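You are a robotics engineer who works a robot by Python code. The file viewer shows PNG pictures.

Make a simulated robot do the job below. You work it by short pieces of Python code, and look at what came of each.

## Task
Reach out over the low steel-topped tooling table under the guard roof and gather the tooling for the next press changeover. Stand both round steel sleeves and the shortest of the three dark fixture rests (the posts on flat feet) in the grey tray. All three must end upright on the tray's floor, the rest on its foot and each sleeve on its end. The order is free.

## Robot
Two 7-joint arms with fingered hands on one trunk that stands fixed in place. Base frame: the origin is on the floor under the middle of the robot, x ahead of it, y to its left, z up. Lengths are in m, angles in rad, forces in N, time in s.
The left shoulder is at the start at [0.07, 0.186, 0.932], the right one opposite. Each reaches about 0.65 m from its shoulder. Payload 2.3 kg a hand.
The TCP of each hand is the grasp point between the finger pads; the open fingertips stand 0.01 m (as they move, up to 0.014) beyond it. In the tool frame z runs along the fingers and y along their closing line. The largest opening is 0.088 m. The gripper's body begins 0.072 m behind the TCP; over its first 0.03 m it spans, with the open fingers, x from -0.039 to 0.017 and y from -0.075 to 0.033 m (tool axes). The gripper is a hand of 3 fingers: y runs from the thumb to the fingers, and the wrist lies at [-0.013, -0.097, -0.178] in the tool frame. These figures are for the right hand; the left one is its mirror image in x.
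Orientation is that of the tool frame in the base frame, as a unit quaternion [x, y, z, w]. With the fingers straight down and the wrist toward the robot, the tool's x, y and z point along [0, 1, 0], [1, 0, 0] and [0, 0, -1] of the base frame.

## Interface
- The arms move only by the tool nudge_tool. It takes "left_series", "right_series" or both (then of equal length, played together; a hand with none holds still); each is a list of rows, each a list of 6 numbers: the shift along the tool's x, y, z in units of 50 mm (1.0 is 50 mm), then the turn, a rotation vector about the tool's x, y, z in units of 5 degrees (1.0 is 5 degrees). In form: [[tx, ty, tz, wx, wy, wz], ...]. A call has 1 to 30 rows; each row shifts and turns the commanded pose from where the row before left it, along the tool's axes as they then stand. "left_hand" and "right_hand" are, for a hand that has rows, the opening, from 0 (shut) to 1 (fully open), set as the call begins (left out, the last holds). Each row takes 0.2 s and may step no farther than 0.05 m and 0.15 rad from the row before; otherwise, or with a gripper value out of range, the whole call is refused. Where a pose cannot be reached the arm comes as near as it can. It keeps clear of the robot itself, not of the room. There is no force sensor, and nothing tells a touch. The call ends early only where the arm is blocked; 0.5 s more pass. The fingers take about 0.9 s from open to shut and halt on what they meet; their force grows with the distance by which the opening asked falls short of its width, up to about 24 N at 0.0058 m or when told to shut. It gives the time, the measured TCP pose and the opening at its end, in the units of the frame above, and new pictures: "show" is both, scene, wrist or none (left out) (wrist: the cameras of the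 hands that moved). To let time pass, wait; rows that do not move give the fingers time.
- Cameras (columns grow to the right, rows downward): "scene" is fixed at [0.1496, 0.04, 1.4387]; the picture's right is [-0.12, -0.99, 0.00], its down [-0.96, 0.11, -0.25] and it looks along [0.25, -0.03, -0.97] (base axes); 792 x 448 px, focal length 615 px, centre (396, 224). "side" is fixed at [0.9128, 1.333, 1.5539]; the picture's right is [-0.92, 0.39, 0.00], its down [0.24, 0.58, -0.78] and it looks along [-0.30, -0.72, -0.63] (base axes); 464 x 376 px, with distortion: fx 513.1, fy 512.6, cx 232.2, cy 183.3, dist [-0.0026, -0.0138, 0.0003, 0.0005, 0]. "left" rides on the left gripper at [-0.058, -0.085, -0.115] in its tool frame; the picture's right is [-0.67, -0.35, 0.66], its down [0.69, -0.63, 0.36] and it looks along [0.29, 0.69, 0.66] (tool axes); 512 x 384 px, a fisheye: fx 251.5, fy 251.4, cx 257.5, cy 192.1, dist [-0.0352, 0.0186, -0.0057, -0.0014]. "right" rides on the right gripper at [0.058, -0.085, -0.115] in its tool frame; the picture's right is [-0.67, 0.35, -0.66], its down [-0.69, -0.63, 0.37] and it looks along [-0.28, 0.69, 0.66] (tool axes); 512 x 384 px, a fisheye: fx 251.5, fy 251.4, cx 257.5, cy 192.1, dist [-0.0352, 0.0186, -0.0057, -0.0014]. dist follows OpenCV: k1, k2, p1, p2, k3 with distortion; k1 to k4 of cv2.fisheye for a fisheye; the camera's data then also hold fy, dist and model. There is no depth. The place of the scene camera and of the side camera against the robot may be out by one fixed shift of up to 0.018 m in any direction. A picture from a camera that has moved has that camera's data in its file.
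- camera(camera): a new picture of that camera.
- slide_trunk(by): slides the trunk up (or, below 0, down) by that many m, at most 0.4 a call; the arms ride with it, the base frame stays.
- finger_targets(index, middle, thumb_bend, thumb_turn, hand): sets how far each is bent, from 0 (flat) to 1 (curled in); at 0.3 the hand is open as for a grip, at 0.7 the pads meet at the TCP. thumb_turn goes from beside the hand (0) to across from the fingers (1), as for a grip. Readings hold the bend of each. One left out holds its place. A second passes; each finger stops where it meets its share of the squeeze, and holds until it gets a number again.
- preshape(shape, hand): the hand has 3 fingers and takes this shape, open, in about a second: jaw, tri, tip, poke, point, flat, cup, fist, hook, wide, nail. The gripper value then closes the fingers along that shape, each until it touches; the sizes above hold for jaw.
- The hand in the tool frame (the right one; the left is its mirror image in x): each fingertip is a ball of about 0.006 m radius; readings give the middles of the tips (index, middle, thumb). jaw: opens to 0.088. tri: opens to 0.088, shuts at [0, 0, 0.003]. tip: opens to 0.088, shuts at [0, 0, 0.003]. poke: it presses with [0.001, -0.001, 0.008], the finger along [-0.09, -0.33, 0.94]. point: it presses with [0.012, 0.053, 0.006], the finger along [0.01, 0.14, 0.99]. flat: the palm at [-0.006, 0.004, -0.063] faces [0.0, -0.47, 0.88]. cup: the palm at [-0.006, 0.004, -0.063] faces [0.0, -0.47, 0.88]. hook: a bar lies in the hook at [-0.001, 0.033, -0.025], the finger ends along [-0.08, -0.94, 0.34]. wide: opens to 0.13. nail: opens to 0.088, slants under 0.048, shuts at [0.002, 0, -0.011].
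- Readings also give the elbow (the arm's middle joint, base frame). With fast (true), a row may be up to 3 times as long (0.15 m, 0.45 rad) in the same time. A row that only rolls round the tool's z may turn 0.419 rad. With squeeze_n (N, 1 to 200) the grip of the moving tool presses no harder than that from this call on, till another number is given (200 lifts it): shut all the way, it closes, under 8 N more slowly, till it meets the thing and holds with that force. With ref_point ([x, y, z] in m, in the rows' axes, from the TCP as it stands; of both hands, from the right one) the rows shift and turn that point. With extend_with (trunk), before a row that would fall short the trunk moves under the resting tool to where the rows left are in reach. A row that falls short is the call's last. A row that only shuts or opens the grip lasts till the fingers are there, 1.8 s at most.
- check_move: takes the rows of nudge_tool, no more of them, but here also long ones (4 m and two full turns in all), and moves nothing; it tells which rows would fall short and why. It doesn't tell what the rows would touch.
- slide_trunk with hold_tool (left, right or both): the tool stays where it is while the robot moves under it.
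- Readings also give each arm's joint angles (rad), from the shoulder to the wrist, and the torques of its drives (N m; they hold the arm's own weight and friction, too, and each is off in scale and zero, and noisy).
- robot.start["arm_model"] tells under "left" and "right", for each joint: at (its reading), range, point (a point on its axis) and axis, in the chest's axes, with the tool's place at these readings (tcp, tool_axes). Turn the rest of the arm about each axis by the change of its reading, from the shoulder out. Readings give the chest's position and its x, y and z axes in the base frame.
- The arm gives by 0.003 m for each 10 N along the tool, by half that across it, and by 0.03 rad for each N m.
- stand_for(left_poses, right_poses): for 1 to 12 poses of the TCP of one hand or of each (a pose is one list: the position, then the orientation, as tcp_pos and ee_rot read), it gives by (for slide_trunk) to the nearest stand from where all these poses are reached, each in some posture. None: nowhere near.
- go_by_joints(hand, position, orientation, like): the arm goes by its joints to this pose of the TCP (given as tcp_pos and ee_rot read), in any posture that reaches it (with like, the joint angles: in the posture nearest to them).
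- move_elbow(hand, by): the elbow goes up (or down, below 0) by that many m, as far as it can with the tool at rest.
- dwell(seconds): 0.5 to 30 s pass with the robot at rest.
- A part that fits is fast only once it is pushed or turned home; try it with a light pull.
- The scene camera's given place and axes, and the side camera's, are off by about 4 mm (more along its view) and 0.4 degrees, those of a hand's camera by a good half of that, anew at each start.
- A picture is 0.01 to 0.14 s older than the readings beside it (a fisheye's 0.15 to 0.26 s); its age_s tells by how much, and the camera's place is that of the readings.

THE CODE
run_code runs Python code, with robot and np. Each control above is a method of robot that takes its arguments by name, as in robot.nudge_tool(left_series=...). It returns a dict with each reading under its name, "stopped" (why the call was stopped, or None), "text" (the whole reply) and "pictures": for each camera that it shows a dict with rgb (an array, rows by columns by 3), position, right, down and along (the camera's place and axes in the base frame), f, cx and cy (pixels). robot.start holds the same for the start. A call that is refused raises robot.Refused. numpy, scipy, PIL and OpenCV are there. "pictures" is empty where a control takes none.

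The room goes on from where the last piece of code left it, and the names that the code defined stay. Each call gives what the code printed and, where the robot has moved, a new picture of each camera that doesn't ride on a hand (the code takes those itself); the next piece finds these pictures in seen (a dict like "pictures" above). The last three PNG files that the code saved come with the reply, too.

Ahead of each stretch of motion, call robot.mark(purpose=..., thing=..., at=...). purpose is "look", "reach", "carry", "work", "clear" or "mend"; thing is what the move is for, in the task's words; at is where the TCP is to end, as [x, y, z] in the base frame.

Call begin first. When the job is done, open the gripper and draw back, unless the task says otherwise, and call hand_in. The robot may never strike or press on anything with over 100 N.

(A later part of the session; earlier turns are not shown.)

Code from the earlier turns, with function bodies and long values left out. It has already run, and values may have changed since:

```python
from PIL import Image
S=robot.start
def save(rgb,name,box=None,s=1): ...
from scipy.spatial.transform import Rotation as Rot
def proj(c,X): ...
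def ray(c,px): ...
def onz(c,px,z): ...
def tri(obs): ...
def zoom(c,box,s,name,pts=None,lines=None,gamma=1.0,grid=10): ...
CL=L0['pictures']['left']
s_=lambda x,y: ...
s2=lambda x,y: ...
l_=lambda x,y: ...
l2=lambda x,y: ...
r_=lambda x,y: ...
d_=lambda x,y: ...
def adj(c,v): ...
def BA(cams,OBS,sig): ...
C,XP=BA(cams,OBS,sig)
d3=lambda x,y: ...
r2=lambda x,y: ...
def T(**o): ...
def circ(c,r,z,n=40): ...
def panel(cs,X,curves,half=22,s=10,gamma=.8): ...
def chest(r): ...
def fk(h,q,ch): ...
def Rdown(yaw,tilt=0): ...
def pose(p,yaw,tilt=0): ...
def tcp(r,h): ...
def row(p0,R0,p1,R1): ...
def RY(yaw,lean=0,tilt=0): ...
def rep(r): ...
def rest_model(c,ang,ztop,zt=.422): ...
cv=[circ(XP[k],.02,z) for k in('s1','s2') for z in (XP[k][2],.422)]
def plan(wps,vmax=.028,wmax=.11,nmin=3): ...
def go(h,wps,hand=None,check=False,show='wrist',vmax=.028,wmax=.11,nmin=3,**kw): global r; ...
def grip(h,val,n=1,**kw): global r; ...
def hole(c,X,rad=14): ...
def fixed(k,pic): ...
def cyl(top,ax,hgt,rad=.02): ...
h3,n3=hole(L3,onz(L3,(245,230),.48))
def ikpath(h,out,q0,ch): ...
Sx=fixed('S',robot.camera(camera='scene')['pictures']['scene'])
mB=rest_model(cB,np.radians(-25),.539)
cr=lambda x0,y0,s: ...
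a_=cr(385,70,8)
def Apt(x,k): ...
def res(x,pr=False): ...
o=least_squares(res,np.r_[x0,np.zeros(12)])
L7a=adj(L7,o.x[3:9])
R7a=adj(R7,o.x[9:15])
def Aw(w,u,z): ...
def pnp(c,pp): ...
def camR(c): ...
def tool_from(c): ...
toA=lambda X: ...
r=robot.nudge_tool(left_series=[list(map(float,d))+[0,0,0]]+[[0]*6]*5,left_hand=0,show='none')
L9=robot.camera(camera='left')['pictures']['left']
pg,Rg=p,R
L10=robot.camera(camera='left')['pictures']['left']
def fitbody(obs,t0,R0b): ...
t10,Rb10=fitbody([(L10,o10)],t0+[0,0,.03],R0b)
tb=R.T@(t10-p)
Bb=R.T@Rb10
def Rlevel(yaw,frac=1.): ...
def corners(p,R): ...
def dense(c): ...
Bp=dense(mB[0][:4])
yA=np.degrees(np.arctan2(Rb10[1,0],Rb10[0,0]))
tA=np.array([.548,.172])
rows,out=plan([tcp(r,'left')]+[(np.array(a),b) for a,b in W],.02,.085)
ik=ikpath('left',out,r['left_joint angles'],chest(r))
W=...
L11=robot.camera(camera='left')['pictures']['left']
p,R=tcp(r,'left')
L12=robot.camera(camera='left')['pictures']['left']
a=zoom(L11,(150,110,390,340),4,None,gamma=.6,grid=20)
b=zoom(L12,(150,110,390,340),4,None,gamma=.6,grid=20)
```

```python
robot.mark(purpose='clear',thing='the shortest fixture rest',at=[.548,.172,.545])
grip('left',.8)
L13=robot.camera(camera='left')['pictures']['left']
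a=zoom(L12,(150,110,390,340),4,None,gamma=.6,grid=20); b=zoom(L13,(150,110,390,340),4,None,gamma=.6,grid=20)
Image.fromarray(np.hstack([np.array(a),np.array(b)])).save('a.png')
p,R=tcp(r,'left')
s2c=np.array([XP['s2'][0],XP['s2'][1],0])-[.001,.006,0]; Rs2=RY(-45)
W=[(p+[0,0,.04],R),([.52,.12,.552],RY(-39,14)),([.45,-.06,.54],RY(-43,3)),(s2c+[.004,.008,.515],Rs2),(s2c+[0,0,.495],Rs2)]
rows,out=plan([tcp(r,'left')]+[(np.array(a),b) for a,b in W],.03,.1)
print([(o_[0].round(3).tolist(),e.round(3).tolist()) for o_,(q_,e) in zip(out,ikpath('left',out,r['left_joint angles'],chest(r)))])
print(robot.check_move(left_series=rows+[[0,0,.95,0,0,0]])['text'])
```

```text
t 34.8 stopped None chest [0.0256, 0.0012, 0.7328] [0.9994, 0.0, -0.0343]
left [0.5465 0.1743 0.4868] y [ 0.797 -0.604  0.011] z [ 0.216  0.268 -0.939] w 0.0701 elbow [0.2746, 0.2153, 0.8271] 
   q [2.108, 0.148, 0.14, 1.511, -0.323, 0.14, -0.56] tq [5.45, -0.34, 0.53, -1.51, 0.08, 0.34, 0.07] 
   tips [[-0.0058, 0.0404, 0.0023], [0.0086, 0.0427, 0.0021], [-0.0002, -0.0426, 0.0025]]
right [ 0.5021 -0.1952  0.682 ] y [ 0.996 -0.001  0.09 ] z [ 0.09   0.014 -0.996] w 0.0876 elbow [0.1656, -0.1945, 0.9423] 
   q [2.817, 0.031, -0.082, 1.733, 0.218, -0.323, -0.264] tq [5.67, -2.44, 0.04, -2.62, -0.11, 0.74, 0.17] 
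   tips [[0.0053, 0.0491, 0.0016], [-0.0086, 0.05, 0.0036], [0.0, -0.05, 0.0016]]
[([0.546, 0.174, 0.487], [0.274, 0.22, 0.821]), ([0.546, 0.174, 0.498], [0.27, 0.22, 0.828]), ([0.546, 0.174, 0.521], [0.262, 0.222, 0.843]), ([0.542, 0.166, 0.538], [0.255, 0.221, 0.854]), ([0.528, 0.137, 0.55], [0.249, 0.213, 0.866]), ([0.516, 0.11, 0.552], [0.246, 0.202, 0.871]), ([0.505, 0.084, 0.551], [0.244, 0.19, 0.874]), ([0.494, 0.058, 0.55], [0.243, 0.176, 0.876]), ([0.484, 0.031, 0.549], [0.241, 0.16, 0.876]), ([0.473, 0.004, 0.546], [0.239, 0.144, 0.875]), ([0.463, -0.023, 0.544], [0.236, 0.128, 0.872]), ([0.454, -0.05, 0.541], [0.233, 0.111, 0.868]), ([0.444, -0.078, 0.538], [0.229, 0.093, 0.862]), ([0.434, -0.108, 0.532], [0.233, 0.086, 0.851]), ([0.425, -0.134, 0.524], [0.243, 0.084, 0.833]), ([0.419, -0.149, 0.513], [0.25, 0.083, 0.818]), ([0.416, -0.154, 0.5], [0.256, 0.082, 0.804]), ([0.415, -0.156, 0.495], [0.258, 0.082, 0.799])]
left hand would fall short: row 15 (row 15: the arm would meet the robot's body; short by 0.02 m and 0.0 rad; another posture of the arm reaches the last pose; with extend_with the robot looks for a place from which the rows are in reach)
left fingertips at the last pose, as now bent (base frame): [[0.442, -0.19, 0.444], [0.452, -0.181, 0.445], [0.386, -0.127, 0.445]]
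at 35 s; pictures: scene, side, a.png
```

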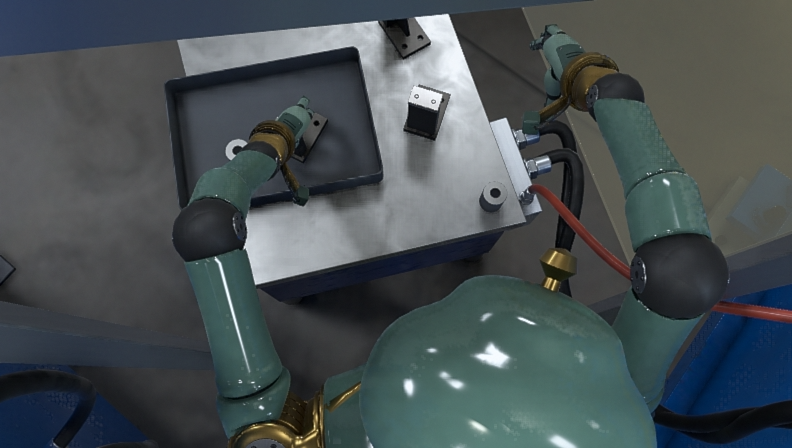

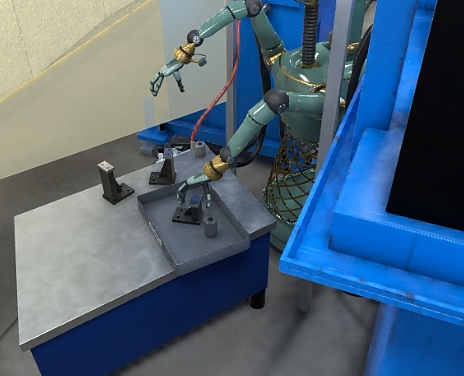

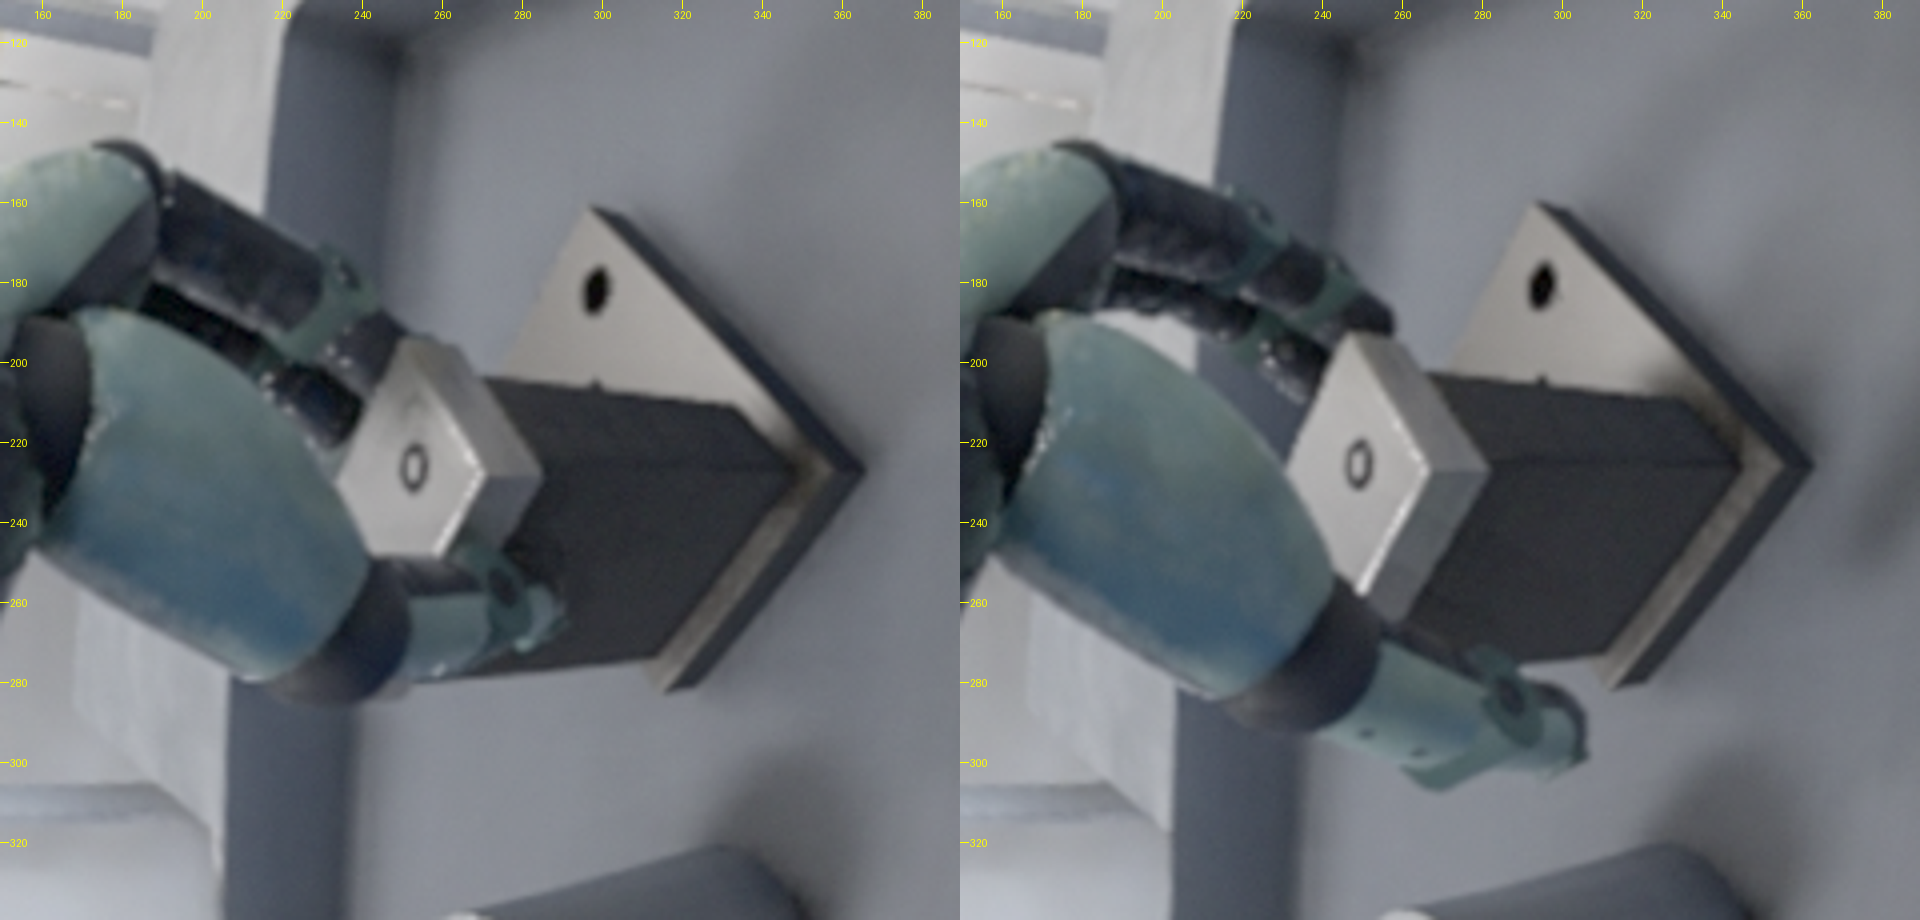

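```python
Sx2=fixed('S',seen['scene']); Dx2=fixed('D',seen['side'])
g3=lambda x,y:np.array([x/3-.5,y/3-.5])
print('fitting',tri([(Sx,a_(1105,1020)),(R7a,g3(335,1025))]))
hL=np.vstack([np.linspace(g3(*a),g3(*b),20) for a,b in zip([(790,402),(740,378),(690,330),(640,250),(590,150),(550,50)],[(740,378),(690,330),(640,250),(590,150),(550,50),(533,0)])])
HOSE=[]
for px in [(535,188),(548,194),(562,210),(580,232),(600,252),(625,271)]:
    best=min((np.abs(np.array(tri([(Sx2,px),(L7a,q)])[1])).sum(),i) for i,q in enumerate(hL)); X=tri([(Sx2,px),(L7a,hL[best[1]])])[0]; HOSE.append(X); print(px,X.round(3),best)
for yaw in (-50,-55,-60,-65,-70,-80):
  for lean in (0,):
    Rs2=RY(yaw,lean)
    W=[(p+[0,0,.04],R),([.52,.12,.552],RY(-37+(yaw+37)*.25,14)),([.45,-.06,.54],RY(-37+(yaw+37)*.85,3)),(s2c+[.004,.008,.515],Rs2),(s2c+[0,0,.495],Rs2)]
    rows,out=plan([tcp(r,'left')]+[(np.array(a),b) for a,b in W],.03,.1)
    print(yaw,lean,robot.check_move(left_series=rows+[[0,0,.45,0,0,0]]*2+[[0,0,-.7,0,0,0]]*2)['text'][:150].replace('\n',' | '))
```

```text
fitting (array([ 0.42125219, -0.21215424,  0.40475754]), [array([1.4, 0.1]), array([-1.2, -1.2])])
(535, 188) [ 0.42  -0.22   0.457] (np.float64(0.0), 11)
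(548, 194) [ 0.394 -0.224  0.508] (np.float64(0.2), 48)
(562, 210) [ 0.357 -0.23   0.544] (np.float64(0.5), 72)
(580, 232) [ 0.313 -0.239  0.58 ] (np.float64(0.0), 96)
(600, 252) [ 0.28  -0.256  0.598] (np.float64(3.6), 119)
(625, 271) [ 0.259 -0.29   0.594] (np.float64(19.6), 119)
-50 0 every row is in reach | left fingertips at the last pose, as now bent (base frame): [[0.439, -0.192, 0.517], [0.45, -0.184, 0.517], [0.389, -0.125, 0.51
-55 0 every row is in reach | left fingertips at the last pose, as now bent (base frame): [[0.436, -0.194, 0.517], [0.448, -0.187, 0.517], [0.392, -0.123, 0.5
-60 0 every row is in reach | left fingertips at the last pose, as now bent (base frame): [[0.432, -0.195, 0.517], [0.445, -0.189, 0.517], [0.395, -0.121, 0.5
-65 0 every row is in reach | left fingertips at the last pose, as now bent (base frame): [[0.429, -0.197, 0.517], [0.442, -0.192, 0.517], [0.398, -0.119, 0.5
-70 0 every row is in reach | left fingertips at the last pose, as now bent (base frame): [[0.425, -0.197, 0.517], [0.439, -0.193, 0.517], [0.402, -0.118, 0.5
-80 0 every row is in reach | left fingertips at the last pose, as now bent (base frame): [[0.418, -0.199, 0.517], [0.432, -0.197, 0.517], [0.409, -0.116, 0.5
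at 35 s; pictures: scene, side
```

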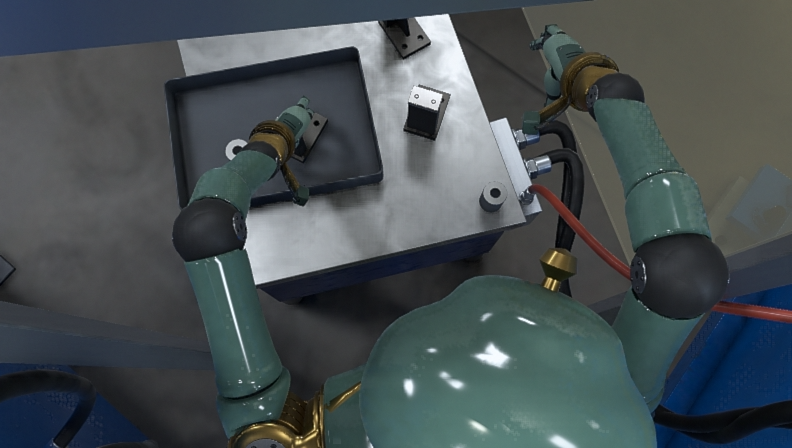

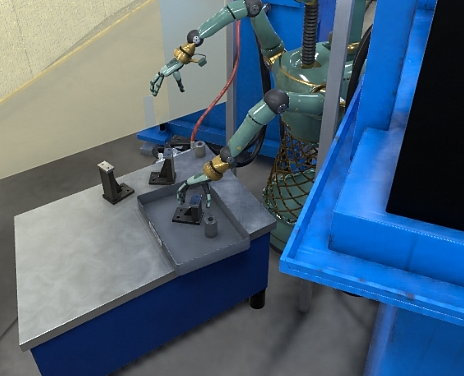

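```python
Rs2=RY(-55)
W=[(p+[0,0,.04],R),([.518,.12,.554],RY(-43,14)),([.45,-.06,.545],RY(-54,3)),(s2c+[.004,.01,.515],Rs2),(s2c+[0,0,.492],Rs2)]
go('left',W,check=True,vmax=.03)
robot.mark(purpose='reach',thing='the right steel sleeve',at=[float(s2c[0]),float(s2c[1]),.45])
go('left',W,hand=.76,vmax=.03,show='none')
L14=robot.camera(camera='left')['pictures']['left']; R14=robot.camera(camera='right')['pictures']['right']
L14a=adj(L14,np.r_[.001,.006,0,0,0,0]); R14a=adj(R14,o.x[9:15])
zoom(L14a,(0,0,512,384),3,'a.png',lines=[proj(L14a,q) for q in cv[2:]+mB],gamma=.6,grid=20)
zoom(R14a,(0,230,170,384),6,'c.png',lines=[proj(R14a,q) for q in cv[2:]],gamma=.6)
```

```text
17 rows; max step 0.03444694544958909 0.08055331751013013
[[0.546, 0.174, 0.487], [0.546, 0.174, 0.498], [0.546, 0.174, 0.521], [0.542, 0.166, 0.539], [0.527, 0.138, 0.551], [0.514, 0.111, 0.554], [0.503, 0.085, 0.554], [0.492, 0.058, 0.553], [0.482, 0.03, 0.552], [0.472, 0.002, 0.55], [0.463, -0.025, 0.548], [0.453, -0.052, 0.546], [0.443, -0.08, 0.542], [0.433, -0.109, 0.535], [0.423, -0.134, 0.524], [0.418, -0.149, 0.511], [0.416, -0.154, 0.497], [0.415, -0.156, 0.492]]
every row is in reach
left fingertips at the last pose, as now bent (base frame): [[0.436, -0.194, 0.489], [0.448, -0.186, 0.489], [0.392, -0.123, 0.49]]
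t 39.5 stopped None chest [0.0252, -0.001, 0.7345] [0.9994, 0.0001, -0.0338]
left [ 0.4167 -0.157   0.4919] y [ 0.569 -0.822 -0.011] z [-0.009  0.008 -1.   ] w 0.0674 elbow [0.2652, 0.0835, 0.799] 
   q [1.972, -0.387, 0.75, 1.246, -1.204, -0.291, 0.6] tq [4.71, 1.78, 1.44, -1.57, 0.03, 0.29, 0.06] 
   tips [[-0.0045, 0.0393, 0.003], [0.0089, 0.0404, 0.0027], [-0.0003, -0.04, 0.0031]]
right [ 0.5025 -0.1972  0.683 ] y [ 0.996 -0.001  0.089] z [ 0.089  0.016 -0.996] w 0.0876 elbow [0.1661, -0.1952, 0.9425] 
   q [2.813, 0.03, -0.08, 1.737, 0.22, -0.318, -0.264] tq [5.9, -1.89, 0.09, -2.67, -0.1, 0.72, 0.15] 
   tips [[0.0053, 0.0491, 0.0016], [-0.0086, 0.05, 0.0036], [0.0, -0.05, 0.0016]]
at 40 s; pictures: scene, side, a.png, c.png
```

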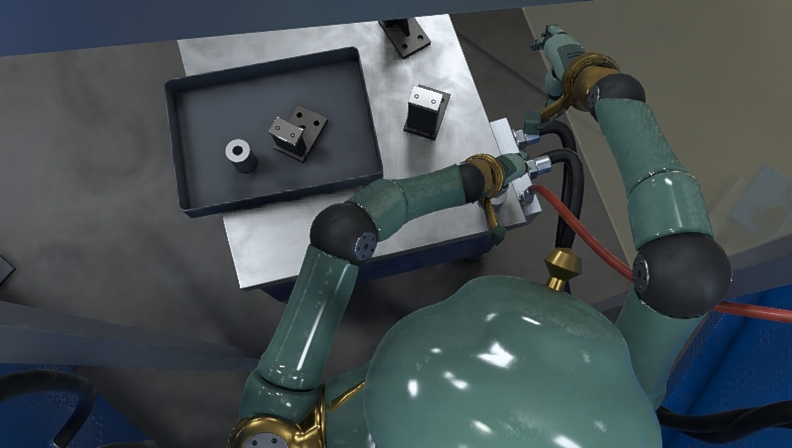

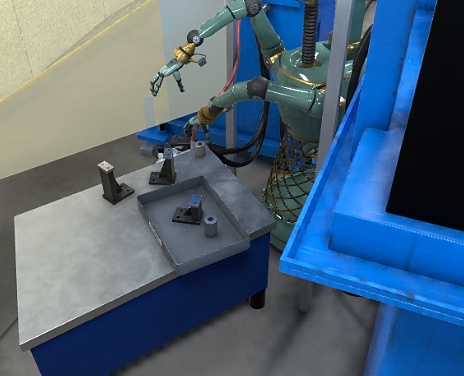

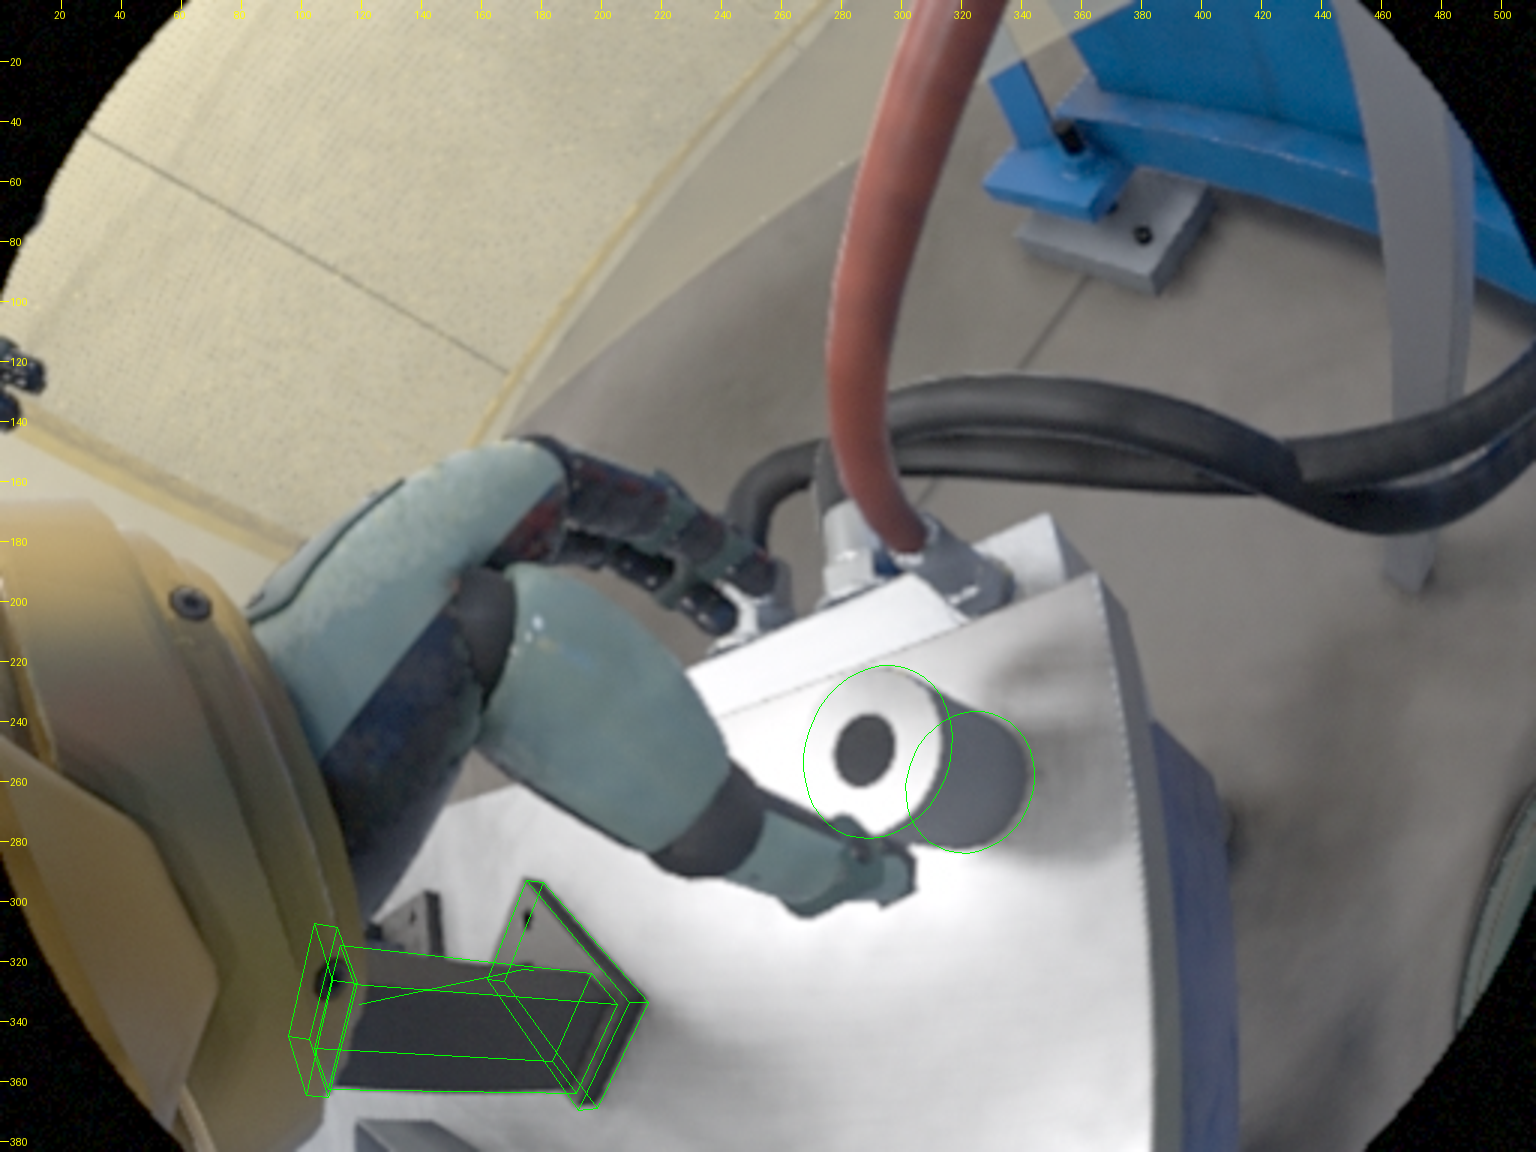

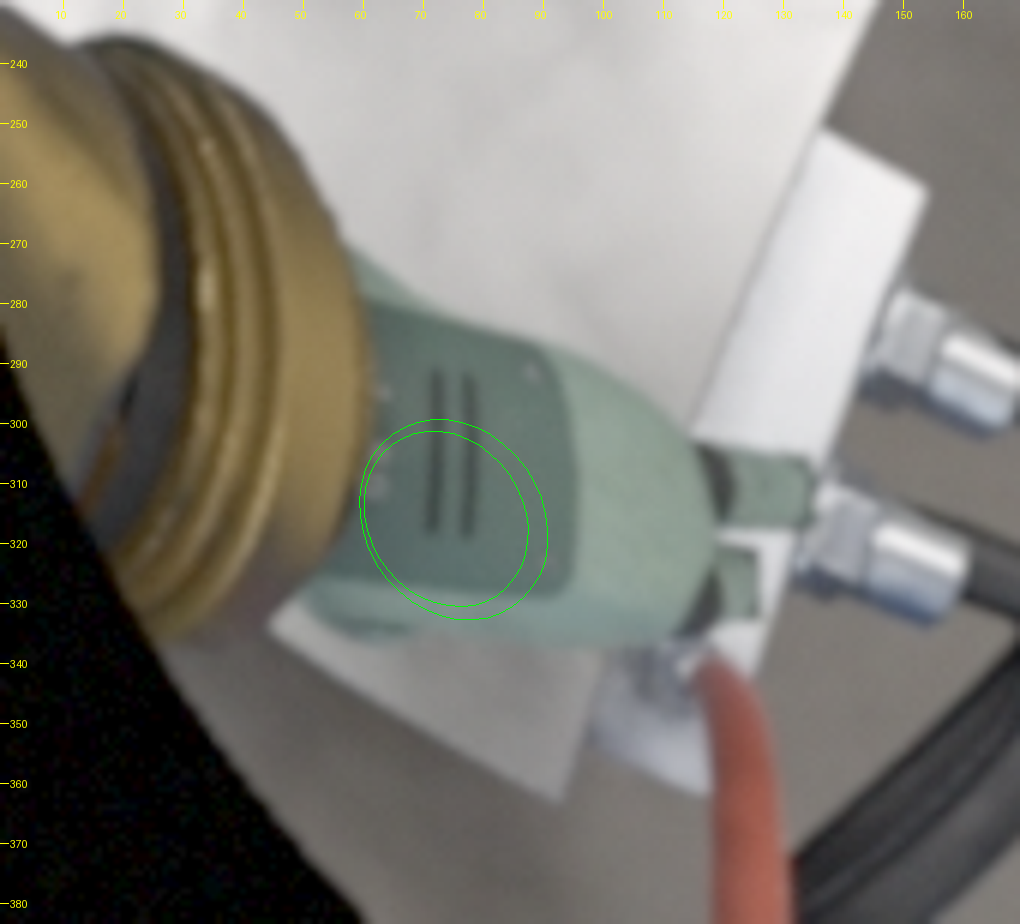

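```python
mount=dict(CL); mount['position']=np.array([-.058,-.085,-.115])
Rm=np.mean([ (tcp(S,'left')[1].T@camR(CL)), tcp(r,'left')[1].T@camR(L14), Rg.T@camR(L9)],0); U,_,Vt=np.linalg.svd(Rm); Rm=U@Vt; print(Rm.T.round(3))
mount['right'],mount['down'],mount['along']=Rm.T
h14,n14=hole(L14,onz(L14,(288,250),.4694),10); print(h14,n14)
print('s1 gripped',onz(mount,h3,-.0184).round(4),'s1 before',onz(mount,(248.5,223.1),-.0184).round(4))
X2=onz(mount,h14,.0225); print('s2 in tool',X2.round(4))
p,R=tcp(r,'left'); print((p+R@X2).round(4))
Sx3=fixed('S',seen['scene']); Dx3=fixed('D',seen['side'])
zoom(Sx3,(160,40,400,225),6,'a.png',gamma=.6)
for px in [(303,104),(328,120),(302,161),(274,147)]: print(onz(Sx3,px,.435).round(3))
for px in [(380,176),(357,52),(183,205)]: print('rim',onz(Sx3,px,.467).round(3))
```

```text
[[-0.67  -0.349  0.655]
 [ 0.685 -0.63   0.366]
 [ 0.285  0.694  0.661]]
[287.91970803 249.64720195] 411
s1 gripped [ 0.0017  0.0025 -0.0184] s1 before [-0.0022  0.004  -0.0184]
s2 in tool [ 0.0023 -0.0014  0.0225]
[ 0.4176 -0.1544  0.4694]
[0.625 0.154 0.435]
[0.59  0.113 0.435]
[0.519 0.163 0.435]
[0.55  0.209 0.435]
rim [0.467 0.034 0.467]
rim [0.696 0.049 0.467]
rim [0.453 0.358 0.467]
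at 40 s; pictures: a.png
```

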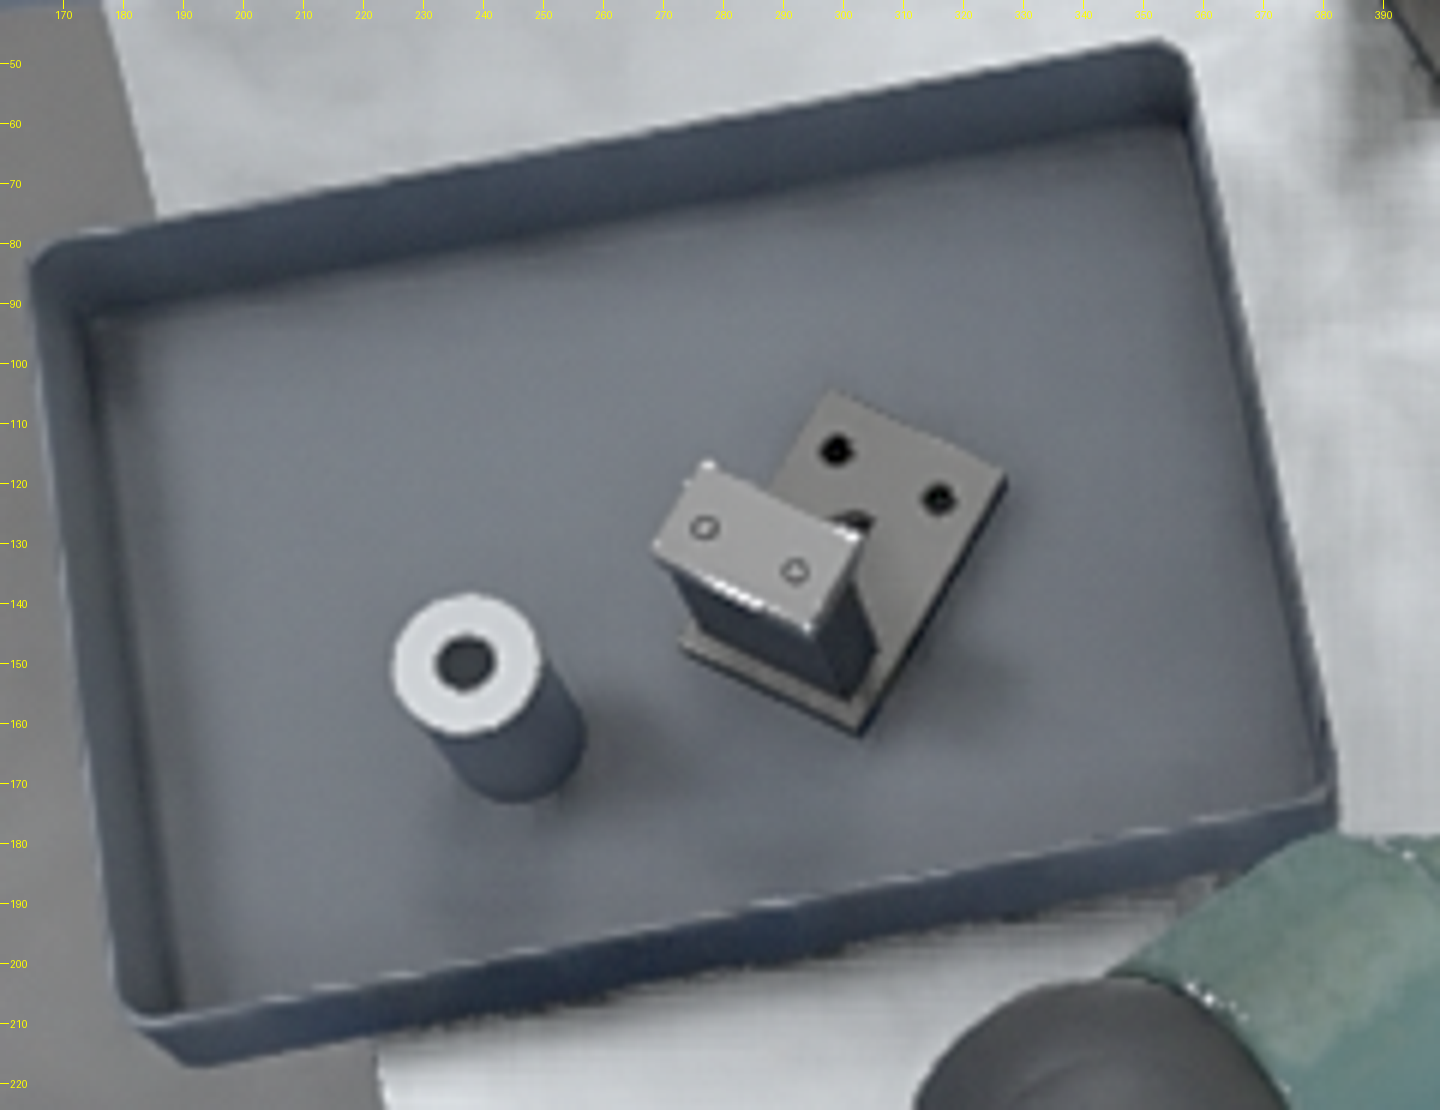

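```python
g2=p+R@np.array([.0005,-.001,0]); g2[2]=.450
go('left',[(g2,R)],vmax=.018,show='none')
L15=robot.camera(camera='left')['pictures']['left']
h15,n15=hole(L15,onz(L15,(245,229),.4694),14); p,R=tcp(r,'left'); X2=onz(mount,h15,p[2]-.4694); print(h15,n15,X2.round(4))
if abs(X2[0]-.0015)<.004 and abs(X2[1])<.005:
    grip('left',0); print(r['left_bend'])
L16=robot.camera(camera='left')['pictures']['left']
a=zoom(L15,(150,110,390,340),4,None,gamma=.6,grid=20); b=zoom(L16,(150,110,390,340),4,None,gamma=.6,grid=20)
Image.fromarray(np.hstack([np.array(a),np.array(b)])).save('a.png')
```

```text
t 41.0 stopped None chest [0.0239, -0.0016, 0.7347] [0.9994, 0.0001, -0.034]
left [ 0.4164 -0.1564  0.4505] y [ 0.567 -0.823 -0.021] z [-0.019  0.013 -1.   ] w 0.0674 elbow [0.2764, 0.0925, 0.7604] 
   q [1.77, -0.365, 0.791, 1.159, -1.484, -0.342, 0.709] tq [4.5, 0.37, 1.57, -1.57, -0.03, 0.31, 0.02] 
   tips [[-0.0045, 0.0393, 0.003], [0.0089, 0.0404, 0.0027], [-0.0003, -0.04, 0.0031]]
right [ 0.5027 -0.1971  0.6833] y [ 0.996 -0.002  0.089] z [ 0.089  0.015 -0.996] w 0.0876 elbow [0.1669, -0.1945, 0.9422] 
   q [2.815, 0.026, -0.084, 1.733, 0.232, -0.323, -0.272] tq [5.8, -1.77, -0.02, -2.25, -0.09, 0.82, 0.13] 
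   tips [[0.0053, 0.0491, 0.0016], [-0.0086, 0.05, 0.0036], [0.0, -0.05, 0.0016]]
[244.61269147 233.02188184] 914 [ 0.0025  0.0002 -0.0189]
t 43.7 stopped None chest [0.0237, -0.0017, 0.7349] [0.9994, 0.0, -0.0337]
left [ 0.4164 -0.1564  0.4504] y [ 0.565 -0.825 -0.021] z [-0.017  0.014 -1.   ] w 0.0279 elbow [0.2764, 0.0925, 0.7604] 
   q [1.77, -0.365, 0.789, 1.159, -1.482, -0.337, 0.709] tq [4.84, 2.03, 1.25, -1.31, -0.12, 0.05, -0.01] 
   tips [[-0.0054, 0.016, 0.0039], [0.0101, 0.0153, 0.0043], [0.0002, -0.0285, 0.003]]
right [ 0.5025 -0.1972  0.6831] y [ 0.996 -0.001  0.089] z [ 0.089  0.016 -0.996] w 0.0876 elbow [0.1669, -0.1945, 0.9422] 
   q [2.815, 0.026, -0.084, 1.733, 0.232, -0.321, -0.272] tq [5.26, -2.14, 0.07, -2.57, -0.07, 0.75, 0.15] 
   tips [[0.0053, 0.0491, 0.0016], [-0.0086, 0.05, 0.0036], [0.0, -0.05, 0.0016]]
[0.61, 0.61, 0.55, 1.0]
at 44 s; pictures: scene, side, a.png
```

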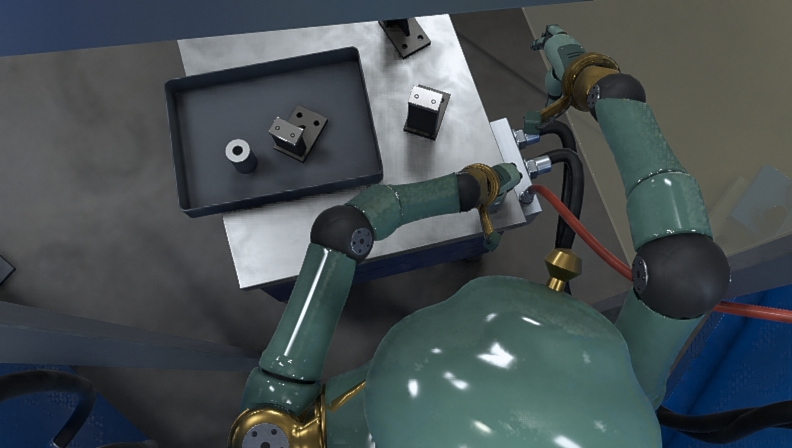

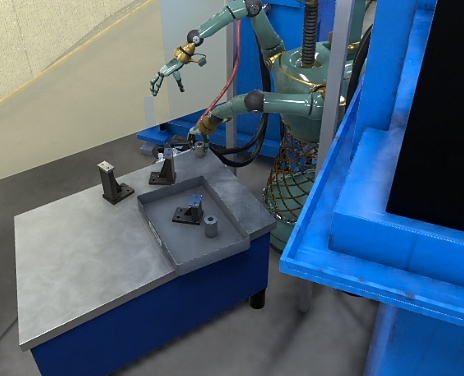

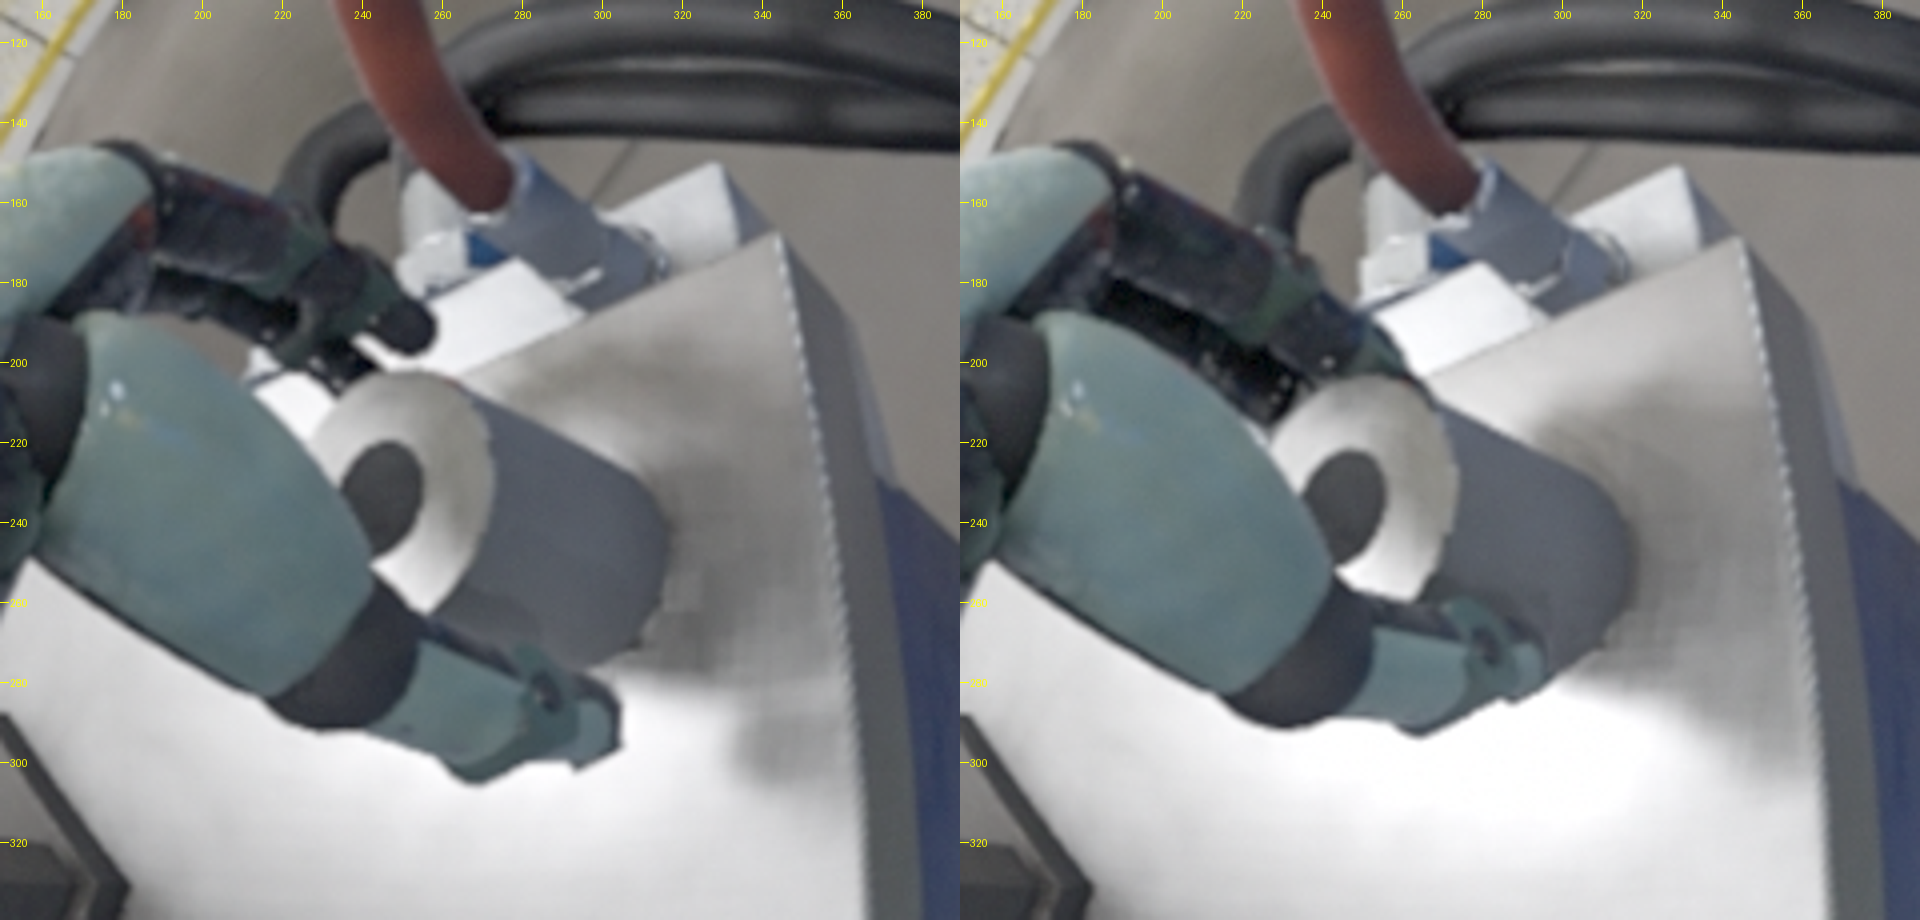

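```python
p,R=tcp(r,'left'); Rz=lambda a:Rot.from_rotvec([0,0,np.radians(a)]).as_matrix()@R
t2=np.array([.533,.085])
W=[(p+[.002,.004,.025],R),([.44,-.08,.515],Rz(8)),([.478,.005,.53],Rz(27)),([.522,.07,.522],Rz(41)),([*t2,.497],Rz(43)),([*t2,.467],Rz(43))]
rows,out=plan([tcp(r,'left')]+[(np.array(a),b) for a,b in W],.027,.11)
t=robot.check_move(left_series=rows)['text']; print(t); print([o_[0].round(3).tolist() for o_ in out])
if t.startswith('every row'):
    robot.mark(purpose='carry',thing='the right steel sleeve',at=[*t2,.457])
    go('left',W,vmax=.027,show='none')
    L17=robot.camera(camera='left')['pictures']['left']
    a=zoom(L16,(150,110,390,340),4,None,gamma=.6,grid=20); b=zoom(L17,(150,110,390,340),4,None,gamma=.6,grid=20)
    Image.fromarray(np.hstack([np.array(a),np.array(b)])).save('a.png')
    zoom(L17,(0,0,512,384),3,'b.png',gamma=.6,grid=20)
```

```text
every row is in reach
left fingertips at the last pose, as now bent (base frame): [[0.545, 0.078, 0.463], [0.547, 0.093, 0.461], [0.502, 0.092, 0.463]]
[[0.416, -0.156, 0.45], [0.417, -0.156, 0.459], [0.419, -0.152, 0.477], [0.423, -0.137, 0.492], [0.43, -0.112, 0.504], [0.438, -0.086, 0.513], [0.446, -0.063, 0.519], [0.456, -0.04, 0.525], [0.467, -0.017, 0.529], [0.478, 0.005, 0.53], [0.492, 0.028, 0.529], [0.508, 0.05, 0.527], [0.521, 0.069, 0.522], [0.532, 0.083, 0.505], [0.533, 0.085, 0.485], [0.533, 0.085, 0.472], [0.533, 0.085, 0.467]]
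t 48.0 stopped None chest [0.0251, 0.0001, 0.7322] [0.9994, 0.0, -0.0353]
left [0.5299 0.0863 0.4648] y [ 0.976 -0.214 -0.028] z [-0.031 -0.009 -0.999] w 0.0224 elbow [0.2849, 0.206, 0.8014] 
   q [1.97, 0.126, 0.464, 1.414, -1.803, -0.295, 1.417] tq [6.22, 0.05, 1.7, -2.53, -0.08, 0.22, 0.03] 
   tips [[-0.0067, 0.0138, 0.0027], [0.0101, 0.0153, 0.0043], [-0.0021, -0.0288, 0.0029]]
right [ 0.5032 -0.1969  0.6833] y [ 0.996 -0.001  0.09 ] z [ 0.09   0.014 -0.996] w 0.0876 elbow [0.1628, -0.1944, 0.9404] 
   q [2.82, 0.028, -0.084, 1.738, 0.23, -0.321, -0.274] tq [5.5, -2.11, -0.07, -2.56, -0.07, 0.74, 0.15] 
   tips [[0.0053, 0.0491, 0.0016], [-0.0086, 0.05, 0.0036], [0.0, -0.05, 0.0016]]
at 48 s; pictures: scene, side, a.png, b.png
```

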